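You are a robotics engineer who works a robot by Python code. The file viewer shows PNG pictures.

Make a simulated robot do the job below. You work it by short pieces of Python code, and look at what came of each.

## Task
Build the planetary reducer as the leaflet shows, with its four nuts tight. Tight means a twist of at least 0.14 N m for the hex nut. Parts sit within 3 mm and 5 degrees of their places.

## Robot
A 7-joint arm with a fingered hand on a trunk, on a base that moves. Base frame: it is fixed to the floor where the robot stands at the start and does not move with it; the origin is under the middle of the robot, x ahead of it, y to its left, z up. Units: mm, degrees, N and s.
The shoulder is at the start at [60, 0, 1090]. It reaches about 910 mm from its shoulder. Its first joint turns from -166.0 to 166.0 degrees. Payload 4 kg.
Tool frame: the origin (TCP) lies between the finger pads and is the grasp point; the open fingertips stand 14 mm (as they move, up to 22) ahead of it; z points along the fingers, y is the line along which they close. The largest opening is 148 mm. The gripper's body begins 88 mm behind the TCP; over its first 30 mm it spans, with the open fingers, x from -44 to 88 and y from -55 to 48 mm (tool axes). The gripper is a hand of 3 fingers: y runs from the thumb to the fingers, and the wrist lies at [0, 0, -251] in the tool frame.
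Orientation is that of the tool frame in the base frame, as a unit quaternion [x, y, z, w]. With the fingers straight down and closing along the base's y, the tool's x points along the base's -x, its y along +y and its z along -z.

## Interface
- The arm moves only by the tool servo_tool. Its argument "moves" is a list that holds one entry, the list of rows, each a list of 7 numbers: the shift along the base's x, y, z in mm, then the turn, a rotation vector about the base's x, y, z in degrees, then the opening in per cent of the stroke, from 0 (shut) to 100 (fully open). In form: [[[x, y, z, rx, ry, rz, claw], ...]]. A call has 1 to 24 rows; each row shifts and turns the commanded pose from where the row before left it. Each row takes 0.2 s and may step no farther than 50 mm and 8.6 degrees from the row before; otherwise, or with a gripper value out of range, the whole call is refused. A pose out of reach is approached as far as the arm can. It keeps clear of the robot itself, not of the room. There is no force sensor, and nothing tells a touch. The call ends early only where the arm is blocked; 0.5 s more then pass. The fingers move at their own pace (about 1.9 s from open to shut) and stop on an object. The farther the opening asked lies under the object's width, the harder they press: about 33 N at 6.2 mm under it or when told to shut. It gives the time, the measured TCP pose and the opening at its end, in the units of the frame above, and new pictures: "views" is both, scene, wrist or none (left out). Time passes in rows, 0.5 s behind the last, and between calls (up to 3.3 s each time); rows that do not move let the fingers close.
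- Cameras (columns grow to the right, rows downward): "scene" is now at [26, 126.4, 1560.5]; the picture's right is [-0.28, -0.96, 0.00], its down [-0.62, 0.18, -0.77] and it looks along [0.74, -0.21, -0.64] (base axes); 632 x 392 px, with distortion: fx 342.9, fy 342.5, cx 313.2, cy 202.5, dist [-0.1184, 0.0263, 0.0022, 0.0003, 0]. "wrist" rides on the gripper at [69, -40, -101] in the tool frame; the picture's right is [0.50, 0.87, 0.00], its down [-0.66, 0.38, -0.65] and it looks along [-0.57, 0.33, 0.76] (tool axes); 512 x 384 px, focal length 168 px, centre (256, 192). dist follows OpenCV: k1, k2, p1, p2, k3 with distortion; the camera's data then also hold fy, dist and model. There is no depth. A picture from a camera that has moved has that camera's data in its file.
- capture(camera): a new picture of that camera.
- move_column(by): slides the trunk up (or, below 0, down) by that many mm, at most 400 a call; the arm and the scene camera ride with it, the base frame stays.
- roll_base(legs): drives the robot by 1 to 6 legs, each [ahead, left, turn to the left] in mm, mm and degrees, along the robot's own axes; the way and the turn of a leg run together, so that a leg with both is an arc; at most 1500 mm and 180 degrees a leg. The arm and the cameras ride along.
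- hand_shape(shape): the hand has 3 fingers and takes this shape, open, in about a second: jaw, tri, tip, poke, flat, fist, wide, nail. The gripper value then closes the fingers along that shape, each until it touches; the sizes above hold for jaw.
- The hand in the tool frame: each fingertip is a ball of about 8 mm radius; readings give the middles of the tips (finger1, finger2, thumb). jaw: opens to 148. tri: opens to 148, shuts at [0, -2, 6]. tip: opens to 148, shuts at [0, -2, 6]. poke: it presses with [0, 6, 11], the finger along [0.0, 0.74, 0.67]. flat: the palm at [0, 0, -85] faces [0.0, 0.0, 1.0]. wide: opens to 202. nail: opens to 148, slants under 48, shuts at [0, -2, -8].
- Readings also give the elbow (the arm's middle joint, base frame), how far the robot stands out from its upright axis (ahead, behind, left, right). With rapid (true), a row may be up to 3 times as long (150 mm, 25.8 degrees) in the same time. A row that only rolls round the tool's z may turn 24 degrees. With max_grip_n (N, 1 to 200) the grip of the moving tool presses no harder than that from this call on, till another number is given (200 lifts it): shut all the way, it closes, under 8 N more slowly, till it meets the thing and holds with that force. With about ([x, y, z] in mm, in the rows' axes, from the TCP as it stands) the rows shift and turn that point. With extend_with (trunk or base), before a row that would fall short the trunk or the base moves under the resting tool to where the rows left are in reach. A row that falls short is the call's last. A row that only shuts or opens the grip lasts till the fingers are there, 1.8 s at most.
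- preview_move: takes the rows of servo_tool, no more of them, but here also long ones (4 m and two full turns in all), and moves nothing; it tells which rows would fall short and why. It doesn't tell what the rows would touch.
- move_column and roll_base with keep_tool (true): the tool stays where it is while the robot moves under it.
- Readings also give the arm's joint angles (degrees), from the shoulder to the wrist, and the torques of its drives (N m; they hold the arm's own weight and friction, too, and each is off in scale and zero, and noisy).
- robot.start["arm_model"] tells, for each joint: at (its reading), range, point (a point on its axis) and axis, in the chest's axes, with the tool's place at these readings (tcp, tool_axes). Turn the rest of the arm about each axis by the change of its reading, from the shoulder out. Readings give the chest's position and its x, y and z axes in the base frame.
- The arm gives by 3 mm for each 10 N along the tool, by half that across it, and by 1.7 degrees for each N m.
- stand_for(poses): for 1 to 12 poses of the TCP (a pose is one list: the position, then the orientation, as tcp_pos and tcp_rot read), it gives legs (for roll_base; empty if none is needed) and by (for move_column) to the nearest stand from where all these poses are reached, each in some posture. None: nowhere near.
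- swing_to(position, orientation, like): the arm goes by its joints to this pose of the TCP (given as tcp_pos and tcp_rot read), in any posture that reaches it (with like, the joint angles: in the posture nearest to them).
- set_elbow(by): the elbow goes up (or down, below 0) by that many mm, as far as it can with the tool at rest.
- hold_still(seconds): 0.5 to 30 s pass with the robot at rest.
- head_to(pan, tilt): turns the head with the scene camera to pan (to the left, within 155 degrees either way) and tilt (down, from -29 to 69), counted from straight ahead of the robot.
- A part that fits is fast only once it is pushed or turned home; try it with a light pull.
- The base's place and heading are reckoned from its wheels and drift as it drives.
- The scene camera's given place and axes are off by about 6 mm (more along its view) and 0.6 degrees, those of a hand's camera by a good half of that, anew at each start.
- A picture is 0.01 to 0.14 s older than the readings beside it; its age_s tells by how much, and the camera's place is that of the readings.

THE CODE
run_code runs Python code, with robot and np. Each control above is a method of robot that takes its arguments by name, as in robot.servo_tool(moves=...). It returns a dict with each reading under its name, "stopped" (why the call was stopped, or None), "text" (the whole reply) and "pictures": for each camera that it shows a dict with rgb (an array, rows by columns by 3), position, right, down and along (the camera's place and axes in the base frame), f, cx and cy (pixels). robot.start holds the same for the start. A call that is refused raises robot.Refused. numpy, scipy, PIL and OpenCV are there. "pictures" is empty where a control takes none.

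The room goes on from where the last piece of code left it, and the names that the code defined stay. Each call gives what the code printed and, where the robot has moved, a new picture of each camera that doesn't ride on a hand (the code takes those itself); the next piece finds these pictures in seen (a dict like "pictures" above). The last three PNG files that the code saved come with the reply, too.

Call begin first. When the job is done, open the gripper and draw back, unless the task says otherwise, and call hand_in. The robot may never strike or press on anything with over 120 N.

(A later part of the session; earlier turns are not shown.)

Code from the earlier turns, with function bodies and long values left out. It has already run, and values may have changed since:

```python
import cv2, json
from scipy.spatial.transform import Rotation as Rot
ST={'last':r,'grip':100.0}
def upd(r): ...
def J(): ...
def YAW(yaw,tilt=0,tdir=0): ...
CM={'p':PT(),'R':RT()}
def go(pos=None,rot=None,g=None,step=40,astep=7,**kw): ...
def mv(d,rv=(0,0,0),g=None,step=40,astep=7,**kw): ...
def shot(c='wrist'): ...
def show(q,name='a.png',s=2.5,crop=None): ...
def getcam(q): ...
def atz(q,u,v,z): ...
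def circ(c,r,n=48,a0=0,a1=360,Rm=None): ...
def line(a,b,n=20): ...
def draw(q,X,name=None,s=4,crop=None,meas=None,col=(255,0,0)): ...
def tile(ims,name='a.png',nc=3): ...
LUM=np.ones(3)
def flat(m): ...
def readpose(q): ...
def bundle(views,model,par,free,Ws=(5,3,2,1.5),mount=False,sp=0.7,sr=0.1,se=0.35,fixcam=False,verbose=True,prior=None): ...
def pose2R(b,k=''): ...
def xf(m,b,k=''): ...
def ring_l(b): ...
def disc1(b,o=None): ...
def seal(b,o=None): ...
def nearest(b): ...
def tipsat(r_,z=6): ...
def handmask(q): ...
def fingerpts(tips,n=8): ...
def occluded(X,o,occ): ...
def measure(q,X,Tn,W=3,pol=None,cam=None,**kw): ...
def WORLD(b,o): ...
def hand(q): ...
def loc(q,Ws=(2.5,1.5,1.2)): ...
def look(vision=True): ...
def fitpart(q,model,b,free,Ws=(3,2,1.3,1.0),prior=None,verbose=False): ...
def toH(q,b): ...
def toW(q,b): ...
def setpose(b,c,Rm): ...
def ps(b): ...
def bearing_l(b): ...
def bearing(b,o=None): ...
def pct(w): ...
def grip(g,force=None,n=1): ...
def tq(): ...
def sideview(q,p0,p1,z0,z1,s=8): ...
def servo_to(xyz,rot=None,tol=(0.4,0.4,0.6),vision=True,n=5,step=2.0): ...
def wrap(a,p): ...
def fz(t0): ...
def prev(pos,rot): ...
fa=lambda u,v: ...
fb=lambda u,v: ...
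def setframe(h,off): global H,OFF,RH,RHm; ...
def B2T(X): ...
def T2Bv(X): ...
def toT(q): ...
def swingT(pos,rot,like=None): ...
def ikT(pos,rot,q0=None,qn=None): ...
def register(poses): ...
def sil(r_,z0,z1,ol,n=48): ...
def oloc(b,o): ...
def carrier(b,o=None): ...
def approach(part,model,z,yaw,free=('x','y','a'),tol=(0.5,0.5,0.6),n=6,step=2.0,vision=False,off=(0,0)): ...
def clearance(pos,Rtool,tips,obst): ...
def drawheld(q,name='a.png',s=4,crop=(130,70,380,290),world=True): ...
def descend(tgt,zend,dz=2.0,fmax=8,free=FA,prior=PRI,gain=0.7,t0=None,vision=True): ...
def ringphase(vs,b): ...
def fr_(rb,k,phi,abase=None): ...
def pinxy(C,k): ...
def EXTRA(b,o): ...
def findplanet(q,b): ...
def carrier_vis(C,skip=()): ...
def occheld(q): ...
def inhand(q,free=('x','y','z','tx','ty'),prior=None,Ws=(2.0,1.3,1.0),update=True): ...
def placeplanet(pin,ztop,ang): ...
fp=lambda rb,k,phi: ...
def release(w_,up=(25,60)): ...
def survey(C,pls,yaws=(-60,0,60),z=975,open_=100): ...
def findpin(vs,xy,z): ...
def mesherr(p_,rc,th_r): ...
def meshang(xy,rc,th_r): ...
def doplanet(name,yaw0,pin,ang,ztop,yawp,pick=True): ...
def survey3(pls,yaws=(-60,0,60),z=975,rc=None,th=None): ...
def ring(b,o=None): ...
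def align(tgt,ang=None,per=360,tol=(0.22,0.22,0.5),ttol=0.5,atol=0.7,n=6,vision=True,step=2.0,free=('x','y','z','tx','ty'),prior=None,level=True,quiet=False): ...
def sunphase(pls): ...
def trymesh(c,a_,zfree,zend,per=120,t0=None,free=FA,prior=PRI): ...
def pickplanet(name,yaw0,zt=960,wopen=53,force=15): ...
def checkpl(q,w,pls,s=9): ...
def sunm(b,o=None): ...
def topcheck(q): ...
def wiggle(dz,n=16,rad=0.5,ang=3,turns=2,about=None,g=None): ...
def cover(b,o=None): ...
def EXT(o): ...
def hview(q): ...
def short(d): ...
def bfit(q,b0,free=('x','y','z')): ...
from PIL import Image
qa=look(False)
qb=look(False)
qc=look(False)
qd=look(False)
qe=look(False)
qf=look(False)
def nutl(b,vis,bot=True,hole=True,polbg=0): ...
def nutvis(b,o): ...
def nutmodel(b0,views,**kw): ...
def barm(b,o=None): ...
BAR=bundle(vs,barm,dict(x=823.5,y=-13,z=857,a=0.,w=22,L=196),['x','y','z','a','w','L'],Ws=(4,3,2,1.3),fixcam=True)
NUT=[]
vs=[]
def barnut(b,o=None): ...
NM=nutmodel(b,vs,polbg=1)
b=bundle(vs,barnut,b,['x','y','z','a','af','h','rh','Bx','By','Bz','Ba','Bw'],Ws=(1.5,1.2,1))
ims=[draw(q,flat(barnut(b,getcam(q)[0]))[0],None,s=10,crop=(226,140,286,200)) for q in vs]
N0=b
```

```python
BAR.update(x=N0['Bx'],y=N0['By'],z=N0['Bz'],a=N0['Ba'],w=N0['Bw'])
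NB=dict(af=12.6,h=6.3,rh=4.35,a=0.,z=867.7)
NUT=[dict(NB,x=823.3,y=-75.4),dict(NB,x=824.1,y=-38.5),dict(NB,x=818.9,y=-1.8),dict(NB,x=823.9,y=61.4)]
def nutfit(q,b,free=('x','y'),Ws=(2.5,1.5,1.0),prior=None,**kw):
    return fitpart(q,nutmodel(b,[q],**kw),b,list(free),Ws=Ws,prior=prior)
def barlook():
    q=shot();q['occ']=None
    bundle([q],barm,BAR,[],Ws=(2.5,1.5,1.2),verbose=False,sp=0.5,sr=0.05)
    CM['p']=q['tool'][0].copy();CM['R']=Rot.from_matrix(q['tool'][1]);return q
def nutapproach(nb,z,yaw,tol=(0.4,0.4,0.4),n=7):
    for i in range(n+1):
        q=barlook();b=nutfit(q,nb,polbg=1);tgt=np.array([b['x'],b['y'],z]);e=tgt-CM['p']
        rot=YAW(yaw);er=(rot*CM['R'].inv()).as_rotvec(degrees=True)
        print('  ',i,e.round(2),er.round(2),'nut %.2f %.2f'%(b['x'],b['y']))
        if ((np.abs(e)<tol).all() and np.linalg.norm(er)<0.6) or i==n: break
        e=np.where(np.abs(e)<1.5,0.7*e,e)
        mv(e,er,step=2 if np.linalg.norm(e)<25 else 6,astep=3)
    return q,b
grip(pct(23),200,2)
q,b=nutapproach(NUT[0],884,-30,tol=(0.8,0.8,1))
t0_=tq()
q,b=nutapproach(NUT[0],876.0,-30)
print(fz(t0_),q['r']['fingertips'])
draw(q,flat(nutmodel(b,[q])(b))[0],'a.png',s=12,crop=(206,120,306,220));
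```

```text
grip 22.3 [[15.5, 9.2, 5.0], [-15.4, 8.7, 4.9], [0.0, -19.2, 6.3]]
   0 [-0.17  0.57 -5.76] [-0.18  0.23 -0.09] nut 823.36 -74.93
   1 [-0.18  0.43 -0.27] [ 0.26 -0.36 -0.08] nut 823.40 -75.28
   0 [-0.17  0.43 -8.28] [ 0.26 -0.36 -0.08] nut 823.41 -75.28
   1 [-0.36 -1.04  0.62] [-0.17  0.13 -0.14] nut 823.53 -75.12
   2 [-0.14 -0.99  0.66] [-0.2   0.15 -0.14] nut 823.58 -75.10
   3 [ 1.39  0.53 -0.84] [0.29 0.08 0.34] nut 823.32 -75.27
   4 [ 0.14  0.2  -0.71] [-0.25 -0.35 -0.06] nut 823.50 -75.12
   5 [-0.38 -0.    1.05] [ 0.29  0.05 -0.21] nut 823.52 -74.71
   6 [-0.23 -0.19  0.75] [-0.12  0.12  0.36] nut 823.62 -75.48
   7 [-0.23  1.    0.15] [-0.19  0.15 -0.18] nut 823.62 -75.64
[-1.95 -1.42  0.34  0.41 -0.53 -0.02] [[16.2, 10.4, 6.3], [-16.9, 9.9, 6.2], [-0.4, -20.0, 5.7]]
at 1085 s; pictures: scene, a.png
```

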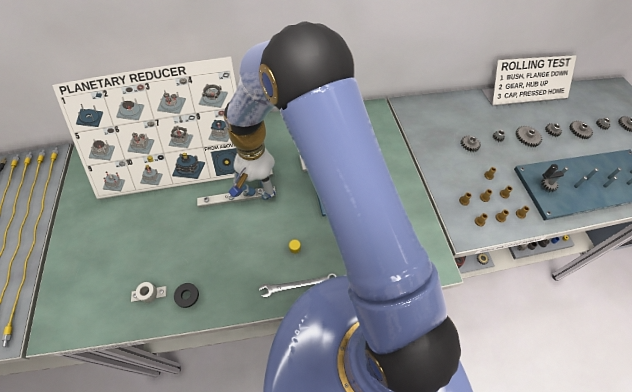

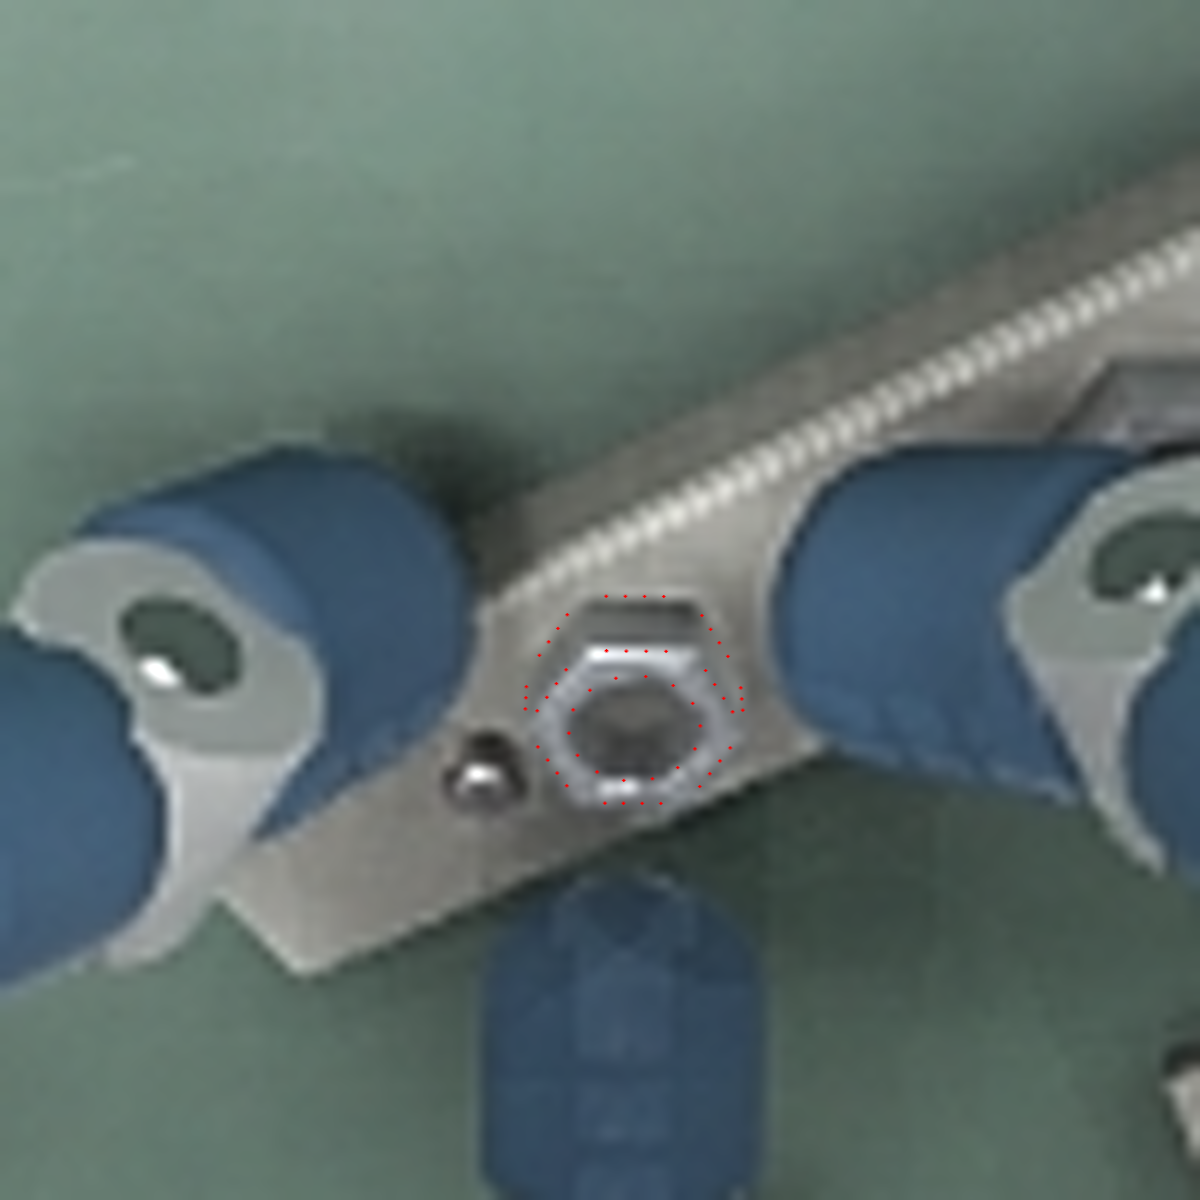

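```python
q,b=nutapproach(NUT[0],875.8,-30,tol=(0.6,0.6,0.45),n=4)
print(fz(t0_))
grip(0,5,2)
mv([0,0,0])
q=barlook();print(CM['p'],q['r']['fingertips'],q['r']['gripper_width'])
b=nutfit(q,b,('x','y','a'));print(ps(b));print(fz(t0_))
draw(q,flat(nutmodel(b,[q])(b))[0],'a.png',s=16,crop=(221,140,291,210));
```

```text
0 [-0.23  1.   -0.05] [-0.19  0.15 -0.18] nut 823.62 -75.64
   1 [-0.19 -0.55 -0.88] [ 0.3  -0.39 -0.17] nut 823.61 -75.29
   2 [ 1.03 -0.05 -0.2 ] [-0.19  0.04  0.34] nut 823.54 -75.21
   3 [-0.23 -0.17 -0.22] [-0.13  0.07 -0.1 ] nut 823.57 -75.31
[-2.07 -1.38  0.61  0.32 -0.6  -0.03]
grip 9.1 [[6.9, 4.3, 4.2], [-7.9, 4.3, 4.0], [-0.1, -8.9, 4.4]]
[824.28 -74.12 877.34] [[6.9, 4.3, 4.2], [-7.9, 4.3, 4.0], [-0.1, -8.9, 4.4]] 9.7
xyz 823.26 -75.14 867.70 tilt 0.00 0.00 a -0.18
[ 0.41  0.53  5.02  0.16 -0.16 -0.02]
at 1088 s; pictures: scene, a.png
```

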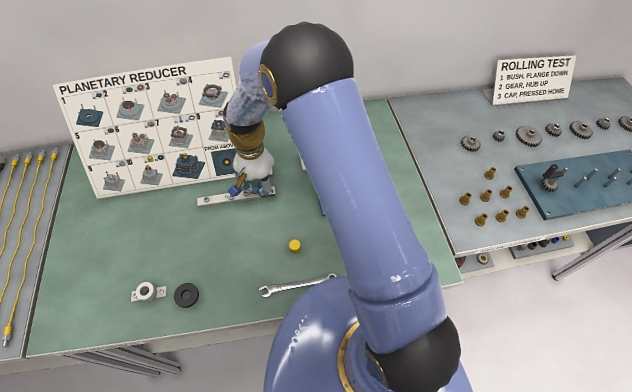

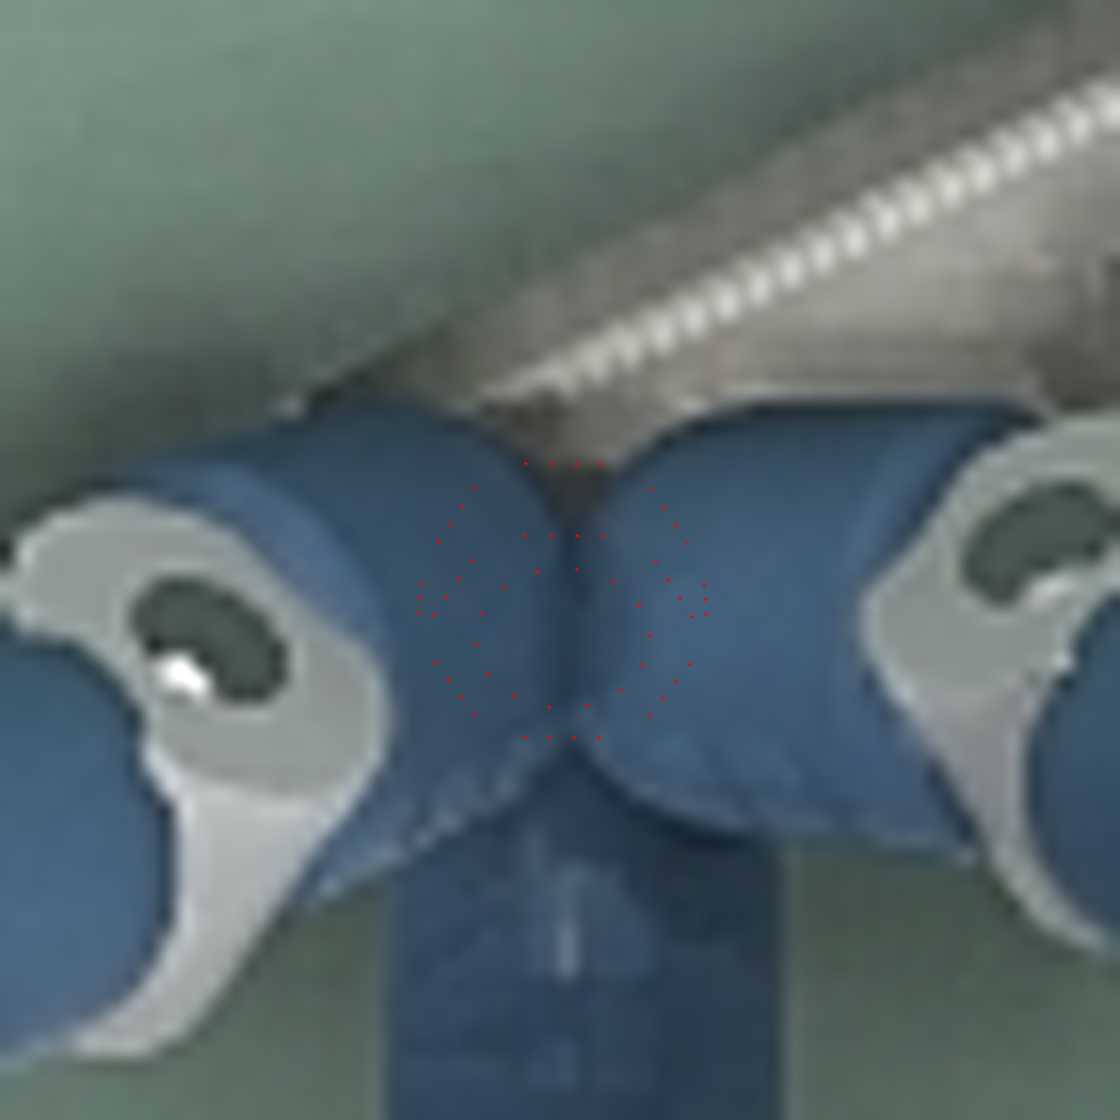

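```python
print(q['r']['text'][:1500])
grip(pct(26),200,2)
mv([0,0,8],step=4)
q=barlook();b=nutfit(q,NUT[0],('x','y','a'),polbg=1);print(ps(b),CM['p'])
im1=draw(q,flat(nutmodel(b,[q])(b))[0],None,s=12,crop=(221,140,291,210))
go([800,-90,960],YAW(-30),step=20)
upd(robot.hand_shape(shape='nail'));ST['grip']=100
ims=[]
for w_ in (23,13):
    grip(pct(w_),200,3);q=look(False);print(q['r']['fingertips'],q['r']['gripper_width'])
    ims.append(cv2.resize(q['rgb'][110:300,100:410],None,fx=5,fy=5,interpolation=cv2.INTER_CUBIC))
Image.fromarray(im1).save('a.png');tile(ims,'b.png',1)
```

```text
clock: 1088.2
tcp_pos: [820.6, 91.2, 878.7]
tcp_rot: [0.41, 0.912, 0.003, 0.0]
gripper_width: 9.7
shape: tri
fingertips: [[6.9, 4.3, 4.2], [-7.9, 4.3, 4.0], [-0.1, -8.9, 4.4]]
joint angles: [-18.3, 45.1, 4.5, 98.1, -5.2, 36.7, -4.8]
joint torques: [-0.31, -13.16, 0.25, -2.63, -0.01, 0.44, 0.01]
elbow: [641.0, -44.5, 1367.8]
joints allow a turn about the tool's z of: [220.0, -210.0]
trunk travel left (down, up): [-590.0, 0.0]
robot x, y, heading: [355.3, -185.2, 11.1]
stands out: [569.0, 336.0, 326.0, 319.0]
chest position: [352.2, -185.0, 1153.1]
chest axes: [[0.9809, 0.1944, 0.0002], [-0.1944, 0.9809, -0.0001], [-0.0002, 0.0001, 1.0]]
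head pan, tilt: [-10.0, 58.0]
grip 27.3 [[18.3, 10.4, 5.8], [-18.9, 11.0, 6.1], [0.2, -21.1, 6.2]]
xyz 823.30 -75.43 867.70 tilt 0.00 0.00 a -0.99 [824.67 -76.12 883.42]
grip 23.3 [[17.1, 9.0, -8.0], [-16.5, 9.9, -8.1], [-0.7, -19.3, -8.1]]
[[17.1, 9.0, -8.0], [-16.5, 9.9, -8.1], [-0.7, -19.3, -8.1]] 23.3
grip 12.6 [[11.9, 6.6, -7.9], [-13.3, 7.3, -8.6], [0.8, -13.9, -8.7]]
[[11.9, 6.6, -7.9], [-13.3, 7.3, -8.6], [0.8, -13.9, -8.7]] 12.6
at 1097 s; pictures: scene, a.png, b.png
```

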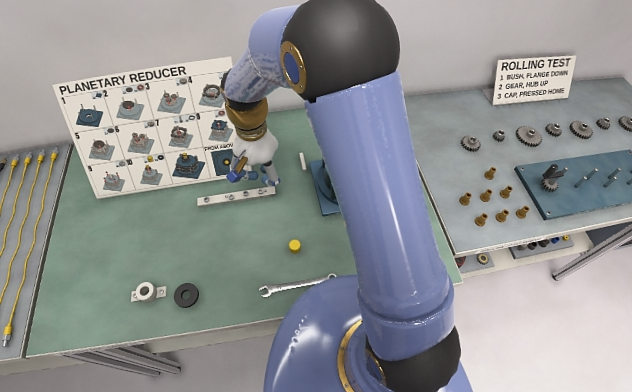

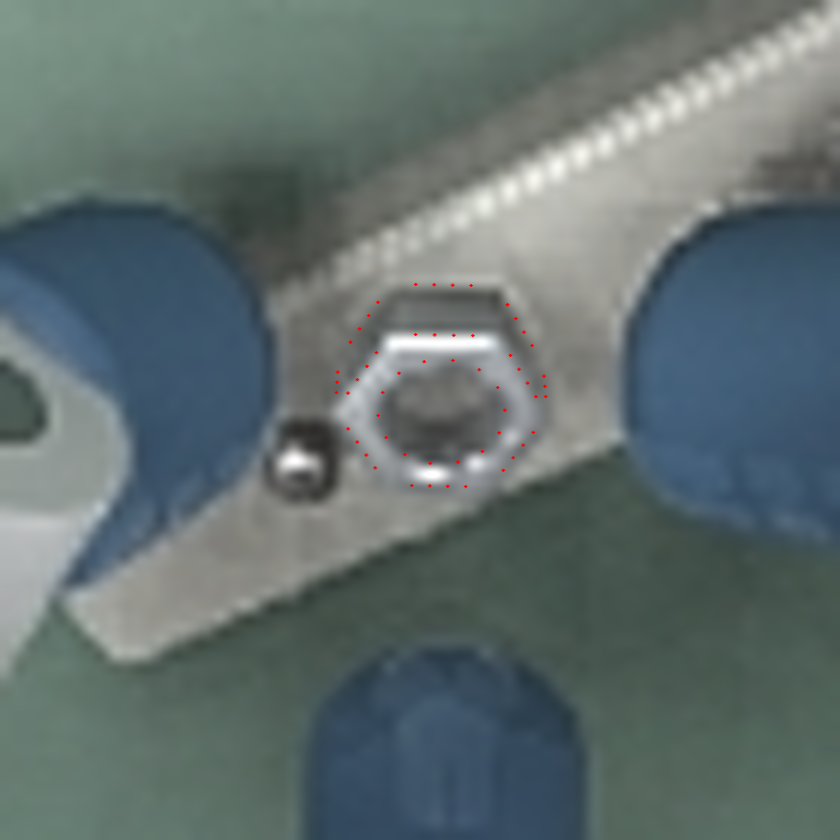

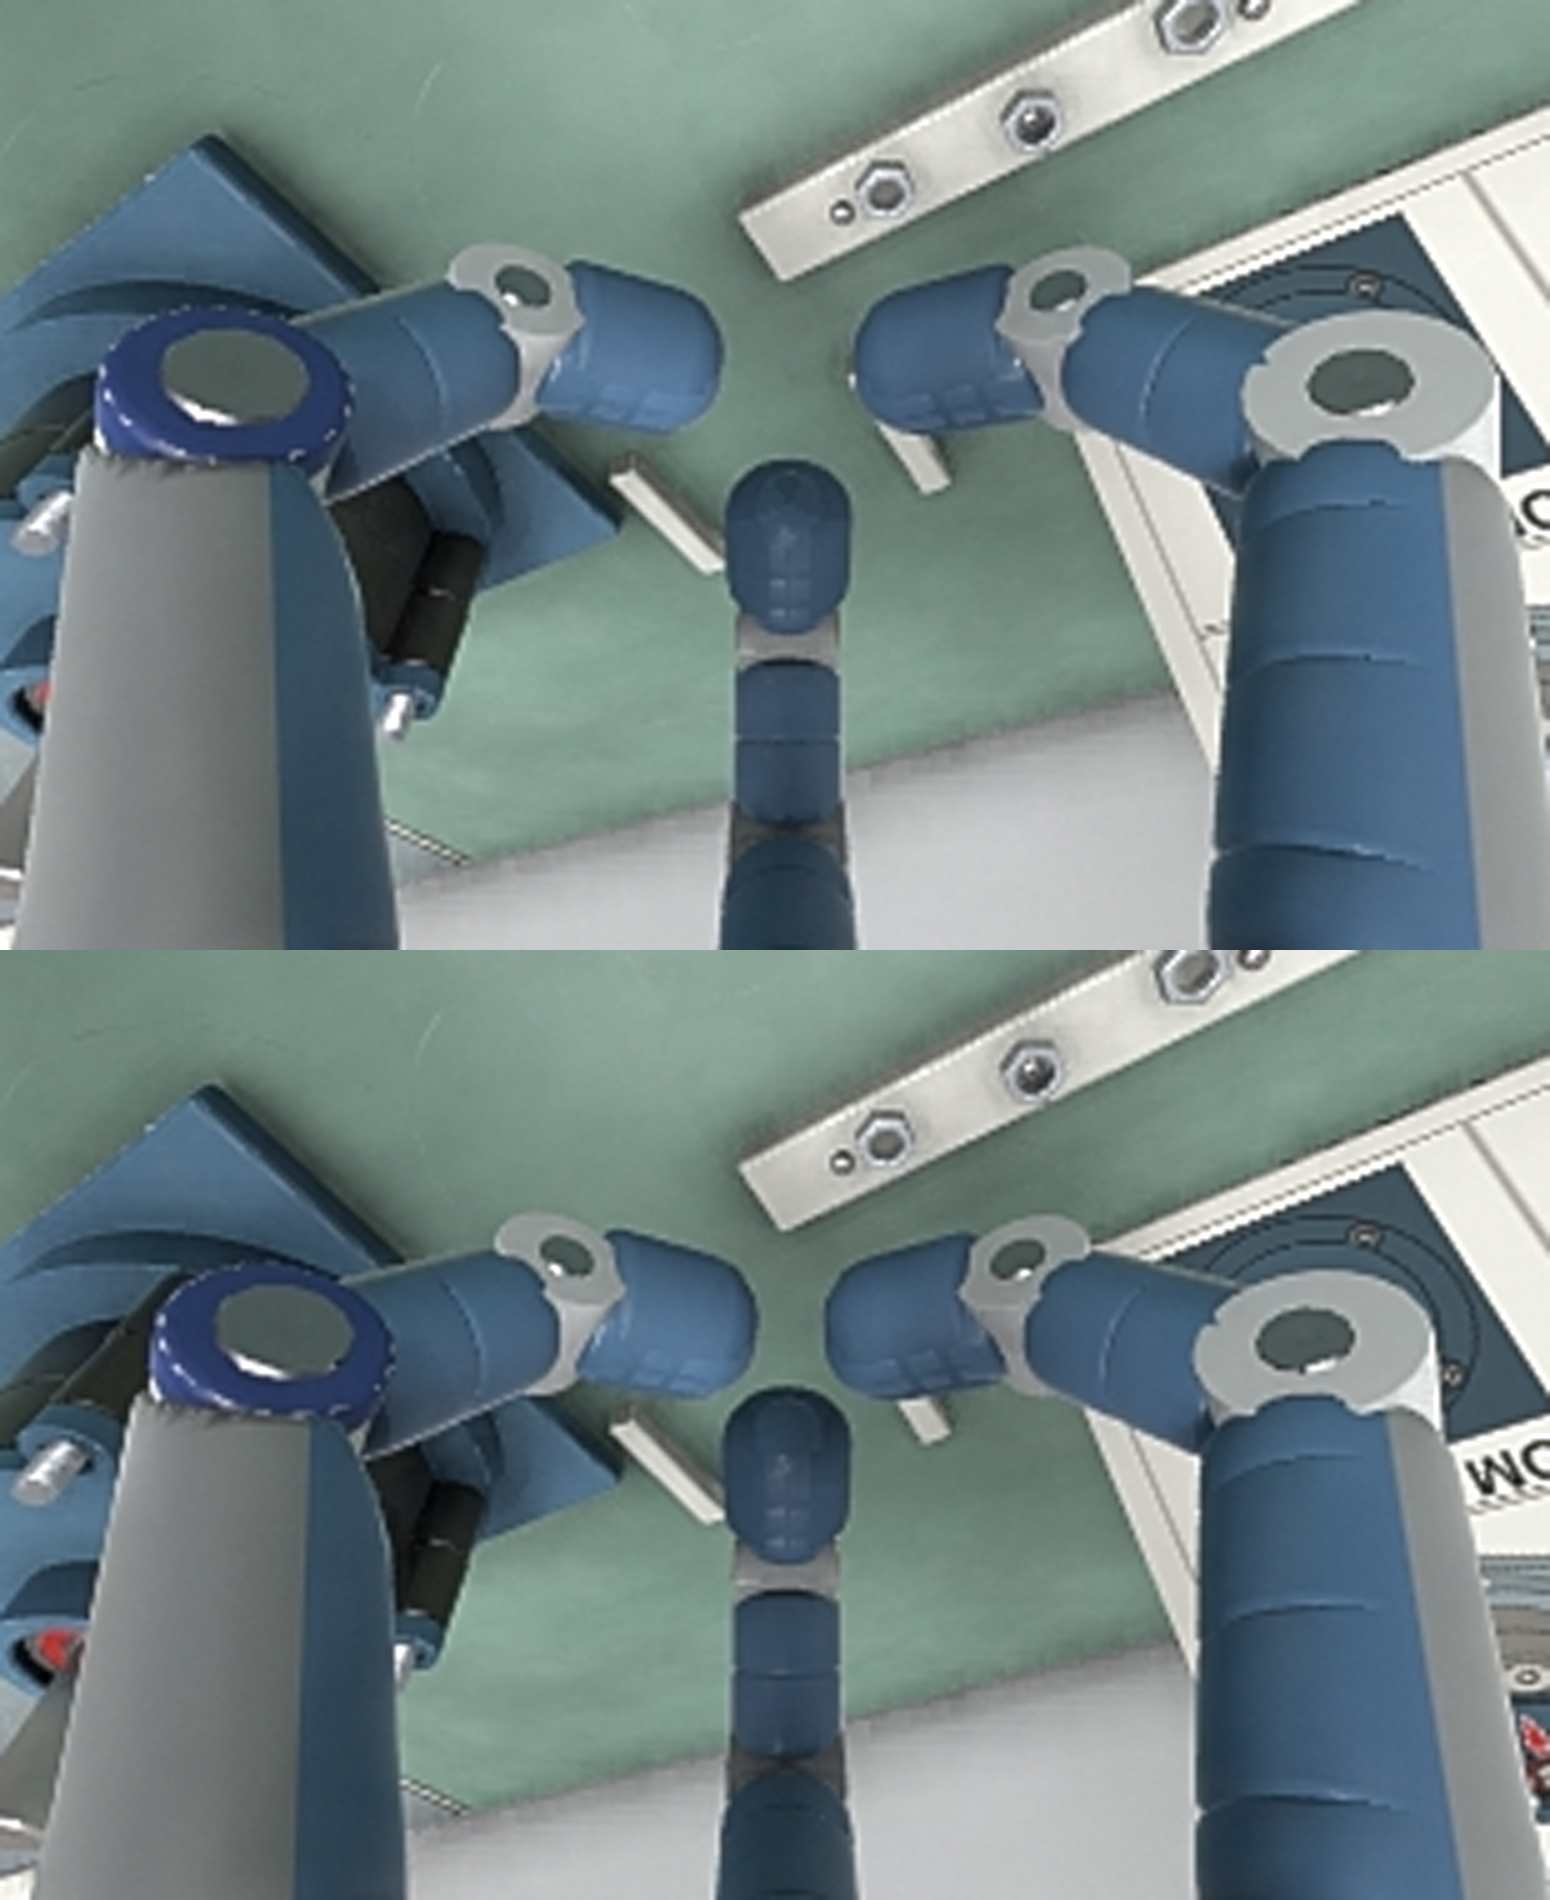

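```python
grip(pct(20),200,2)
go([770,-60,880],YAW(-30),step=15)
go([770,-60,857],YAW(-30),step=5)
def tqm(n=4):
    out=[]
    for i in range(n):
        out.append(np.array(robot.hold_still(seconds=0.5)['joint_torques']))
    return np.array(out)
r_=robot.hold_still(seconds=0.5); print(r_.keys())
q=barlook();print(CM['p']);t0_=tq()
for k in range(12):
    mv([0,0,-1.0],step=1)
    q=barlook();f=fz(t0_);print(CM['p'].round(2),'read z %.1f'%readpose(q)[0][2],f[:3].round(1),q['r']['fingertips'])
    if f[2]>9: break
show(q,'a.png',s=6,crop=(150,110,360,280))
mv([0,0,15],step=4)
```

```text
grip 19.2 [[15.7, 8.9, -7.9], [-15.3, 8.3, -8.2], [-0.2, -18.2, -8.3]]
dict_keys(['stopped', 'text', 'clock', 'tcp_pos', 'tcp_rot', 'gripper_width', 'shape', 'fingertips', 'joint angles', 'joint torques', 'elbow', 'trunk travel left (down, up)', 'robot x, y, heading', 'stands out', 'chest position', 'chest axes', 'head pan, tilt', 'pictures'])
[770.69 -60.83 856.56]
[770.45 -60.12 856.09] read z 856.7 [ 0.2  0.2 -2. ] [[15.7, 8.9, -7.9], [-15.3, 8.3, -8.2], [-0.2, -18.2, -8.3]]
[770.54 -60.6  854.6 ] read z 854.4 [-0.6  0.1 -0.2] [[15.7, 8.9, -7.9], [-15.3, 8.3, -8.2], [-0.2, -18.2, -8.3]]
[770.48 -60.69 854.58] read z 854.4 [-0.4 -0.3 -0.8] [[15.7, 8.9, -7.9], [-15.3, 8.3, -8.2], [-0.2, -18.2, -8.3]]
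[769.95 -60.37 854.25] read z 854.0 [-1.8 -0.5 -0.3] [[15.7, 8.9, -7.9], [-15.3, 8.3, -8.2], [-0.2, -18.2, -8.3]]
[770.23 -60.41 852.86] read z 852.2 [-0.7 -0.2 -0.5] [[15.7, 8.9, -7.9], [-15.3, 8.3, -8.2], [-0.2, -18.2, -8.3]]
[770.32 -60.41 851.57] read z 852.0 [-0.4 -0.2 -0. ] [[15.7, 8.9, -7.9], [-15.3, 8.3, -8.2], [-0.2, -18.2, -8.3]]
[770.23 -60.21 850.39] read z 850.6 [-1.4 -0.6 -0.1] [[15.7, 8.9, -7.9], [-15.3, 8.3, -8.2], [-0.2, -18.2, -8.3]]
[770.28 -60.19 850.46] read z 850.7 [ 0.4  0.5 -1.5] [[15.7, 8.9, -7.9], [-15.3, 8.3, -8.2], [-0.2, -18.2, -8.3]]
[770.01 -60.08 849.24] read z 849.4 [ 0.1  0.2 -1.2] [[15.7, 8.9, -7.9], [-15.3, 8.3, -8.2], [-0.2, -18.2, -8.3]]
[770.21 -60.22 848.33] read z 848.1 [-0.5 -0.6  3.6] [[15.7, 8.9, -7.9], [-15.2, 9.7, -8.7], [-0.2, -18.2, -8.3]]
[770.02 -60.32 848.01] read z 847.8 [-0.3  1.5  5. ] [[14.3, 9.1, -7.9], [-15.4, 8.8, -8.6], [0.3, -18.1, -9.2]]
[770.06 -60.29 847.97] read z 847.7 [-1.3 -0.6  8.7] [[14.3, 9.1, -7.9], [-15.4, 8.8, -8.6], [0.3, -18.1, -9.2]]
at 1109 s; pictures: scene, a.png
```

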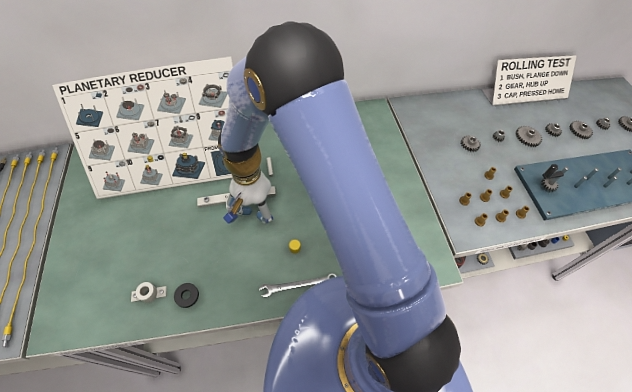

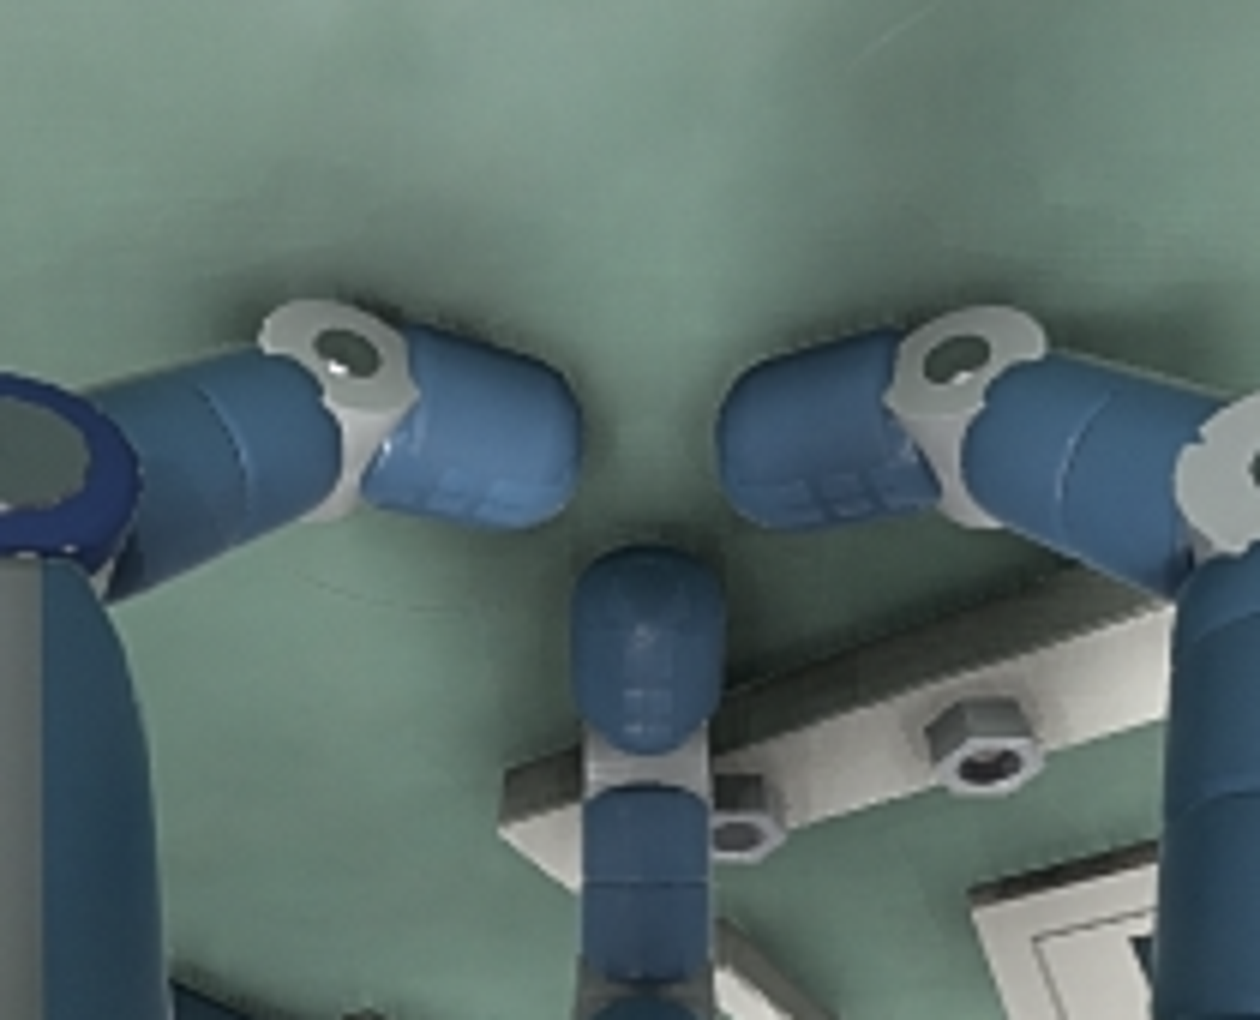

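```python
go([790,-70,885],YAW(-30),step=8)
go([823.3,-75.4,876],YAW(-30),step=8)
q,b=nutapproach(NUT[0],872,-30,tol=(0.7,0.7,1),n=4)
t0_=tq()
q,b=nutapproach(NUT[0],861.3,-30,tol=(0.6,0.6,0.45),n=6)
print(fz(t0_),q['r']['fingertips'])
im1=draw(q,flat(nutmodel(b,[q])(b))[0],None,s=12,crop=(221,150,291,220))
Image.fromarray(im1).save('a.png')
```

```text
0 [-1.46 -0.06  0.25] [-0.21 -0.31 -0.16] nut 823.20 -74.70
   1 [ 0.2  -0.65 -0.79] [-0.06  0.15 -0.18] nut 823.32 -75.72
   0 [  0.2   -0.66 -11.5 ] [-0.06  0.15 -0.18] nut 823.33 -75.74
   1 [-0.07 -0.84 -1.72] [-0.1   0.19 -0.12] nut 823.38 -75.92
   2 [-0.5  -0.1  -1.05] [0.14 0.13 0.33] nut 823.60 -76.01
   3 [-1.33  1.05 -0.47] [-0.27 -0.19 -0.05] nut 823.52 -75.92
   4 [-0.02  0.45 -0.39] [-0.2  -0.12 -0.04] nut 823.70 -76.06
[ 1.48  0.36  7.44 -0.16 -0.03 -0.08] [[15.7, 9.1, -9.2], [-16.6, 9.2, -8.3], [-0.8, -18.2, -8.1]]
at 1115 s; pictures: scene, a.png
```

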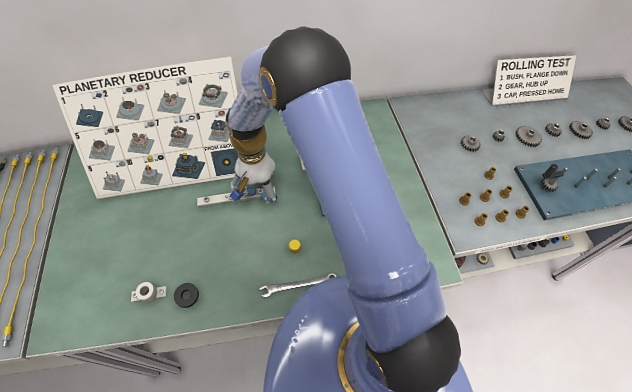

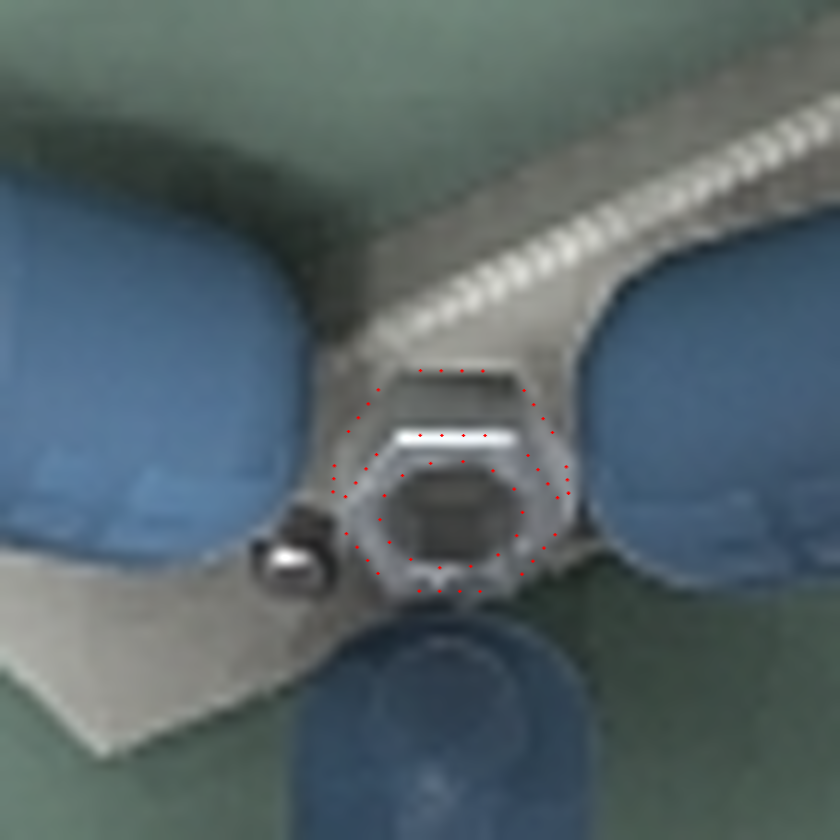

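```python
mv([0,0,0.8]);print(fz(t0_))
grip(0,5,2)
q=barlook();print(CM['p'],fz(t0_))
b=nutfit(q,b,('x','y','a'));print(ps(b))
im1=draw(q,flat(nutmodel(b,[q])(b))[0],'a.png',s=16,crop=(221,150,291,220))
```

```text
[-0.07 -0.97  6.12  0.25 -0.43 -0.06]
grip 9.6 [[9.9, 5.7, -8.9], [-11.7, 5.4, -7.9], [-0.1, -10.0, -8.8]]
[822.83 -75.96 861.82] [ 0.34  0.6   4.12  0.1  -0.09 -0.  ]
xyz 822.95 -75.62 867.70 tilt 0.00 0.00 a 0.21
at 1117 s; pictures: scene, a.png
```

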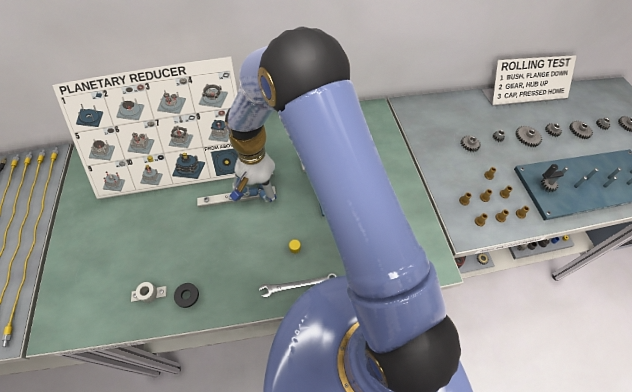

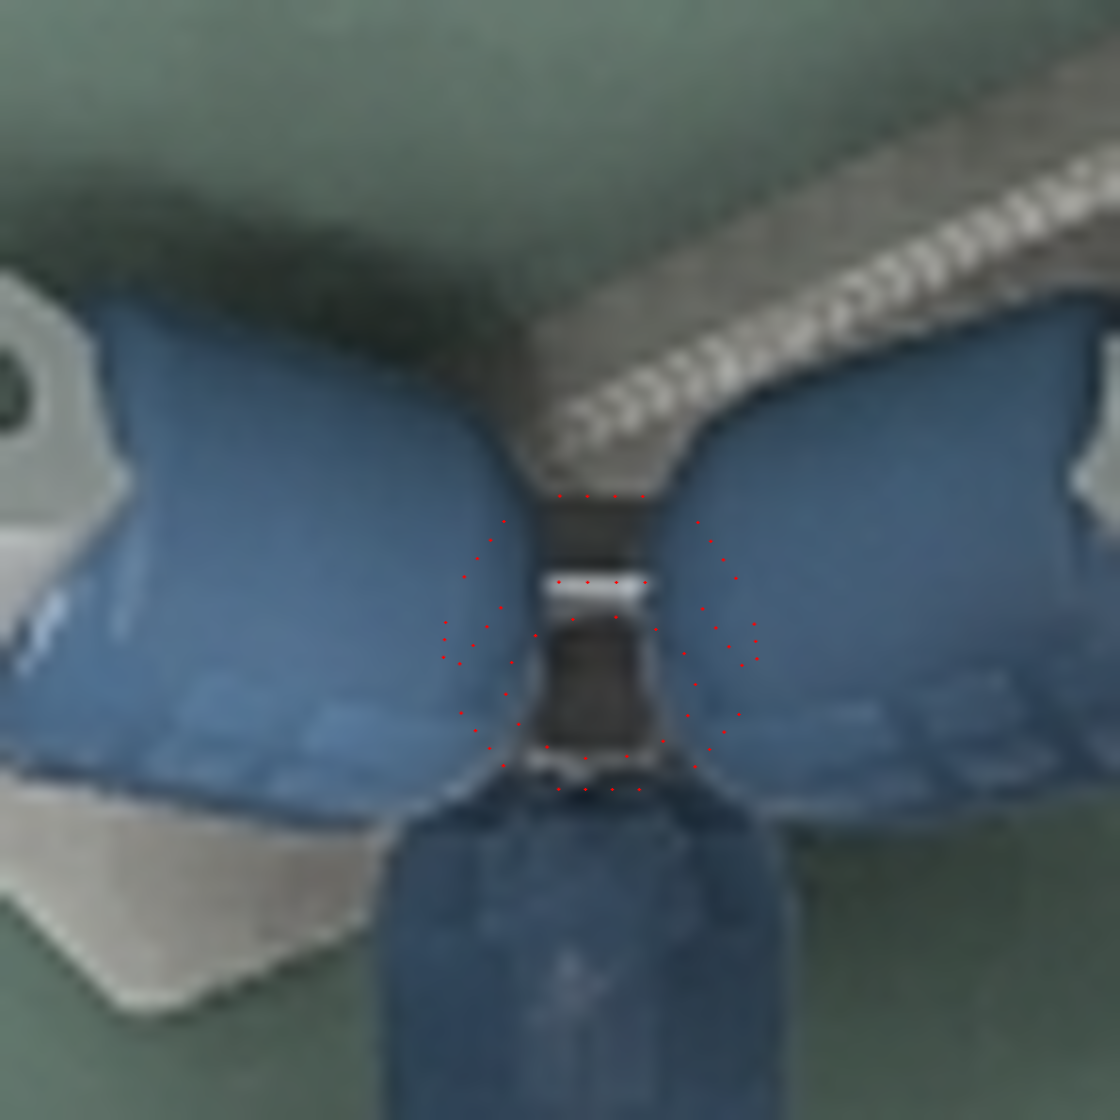

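```python
NH0=toH(q,b);print(ps(NH0))
mv([0,0,8],step=8)
q1=barlook();print(CM['p'],q1['r']['fingertips'],q1['r']['gripper_width'])
ims=[cv2.resize(q_['rgb'][150:220,221:291],None,fx=13,fy=13,interpolation=cv2.INTER_CUBIC) for q_ in (q,q1)]
tile(ims,'a.png',2)
```

```text
xyz -0.07 0.34 5.89 tilt 0.14 -0.17 a 30.14
[822.26 -77.19 867.7 ] [[9.9, 5.7, -8.9], [-11.7, 5.4, -7.9], [-0.2, -11.6, -8.5]] 8.2
at 1117 s; pictures: scene, a.png
```

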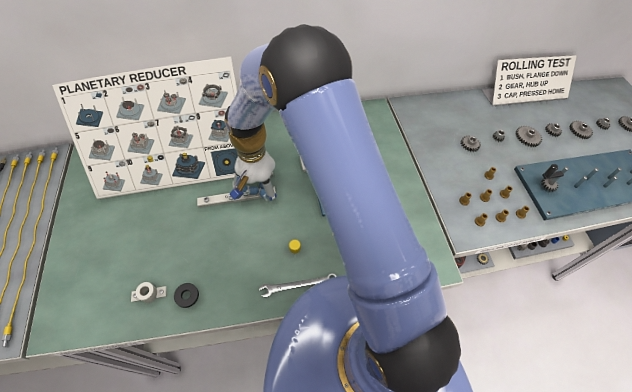

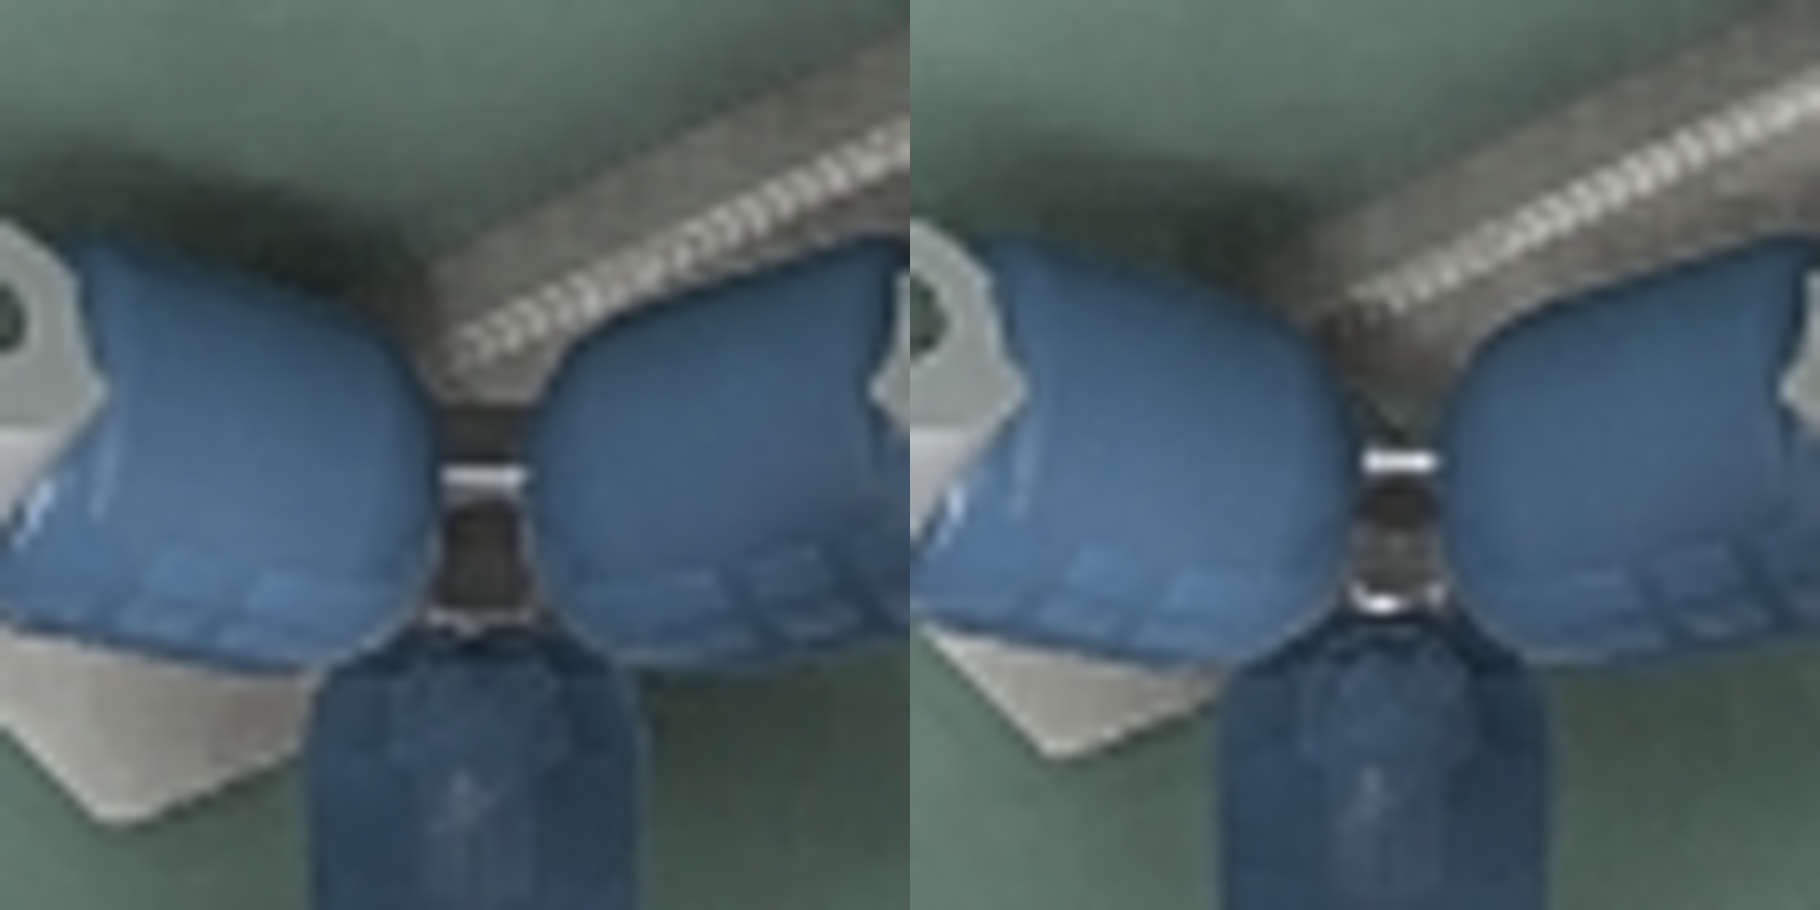

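```python
def colprof(q,c0=256,c1=260,r0=175,r1=205):
    return q['rgb'][r0:r1,c0:c1].astype(float).mean((1,2))
def peaks(q):
    p=colprof(q);out=[]
    for i in range(1,len(p)-1):
        if p[i]>p[i-1] and p[i]>=p[i+1] and p[i]>100: out.append(round(175+i+0.5*(p[i-1]-p[i+1])/(p[i-1]-2*p[i]+p[i+1]),2))
    return out
qs=[q,q1]
for k in range(3):
    upd(robot.hold_still(seconds=4));qs.append(barlook());print(qs[-1]['r']['fingertips'],qs[-1]['r']['gripper_width'])
for q_ in qs: print(peaks(q_))
tile([cv2.resize(q_['rgb'][165:210,238:278],None,fx=9,fy=9,interpolation=cv2.INTER_CUBIC) for q_ in qs],'a.png',5)
```

```text
[[9.9, 5.7, -8.9], [-11.7, 5.4, -7.9], [-0.2, -11.6, -8.5]] 8.5
[[9.9, 5.7, -8.9], [-11.7, 5.4, -7.9], [-0.2, -12.4, -7.7]] 8.0
[[9.9, 5.7, -8.9], [-11.7, 5.4, -7.9], [-0.2, -12.4, -7.7]] 8.0
[np.float64(186.18)]
[np.float64(185.0), np.float64(195.92)]
[np.float64(184.98), np.float64(195.92)]
[np.float64(185.01), np.float64(195.85)]
[np.float64(185.01), np.float64(195.85)]
at 1129 s; pictures: scene, a.png
```

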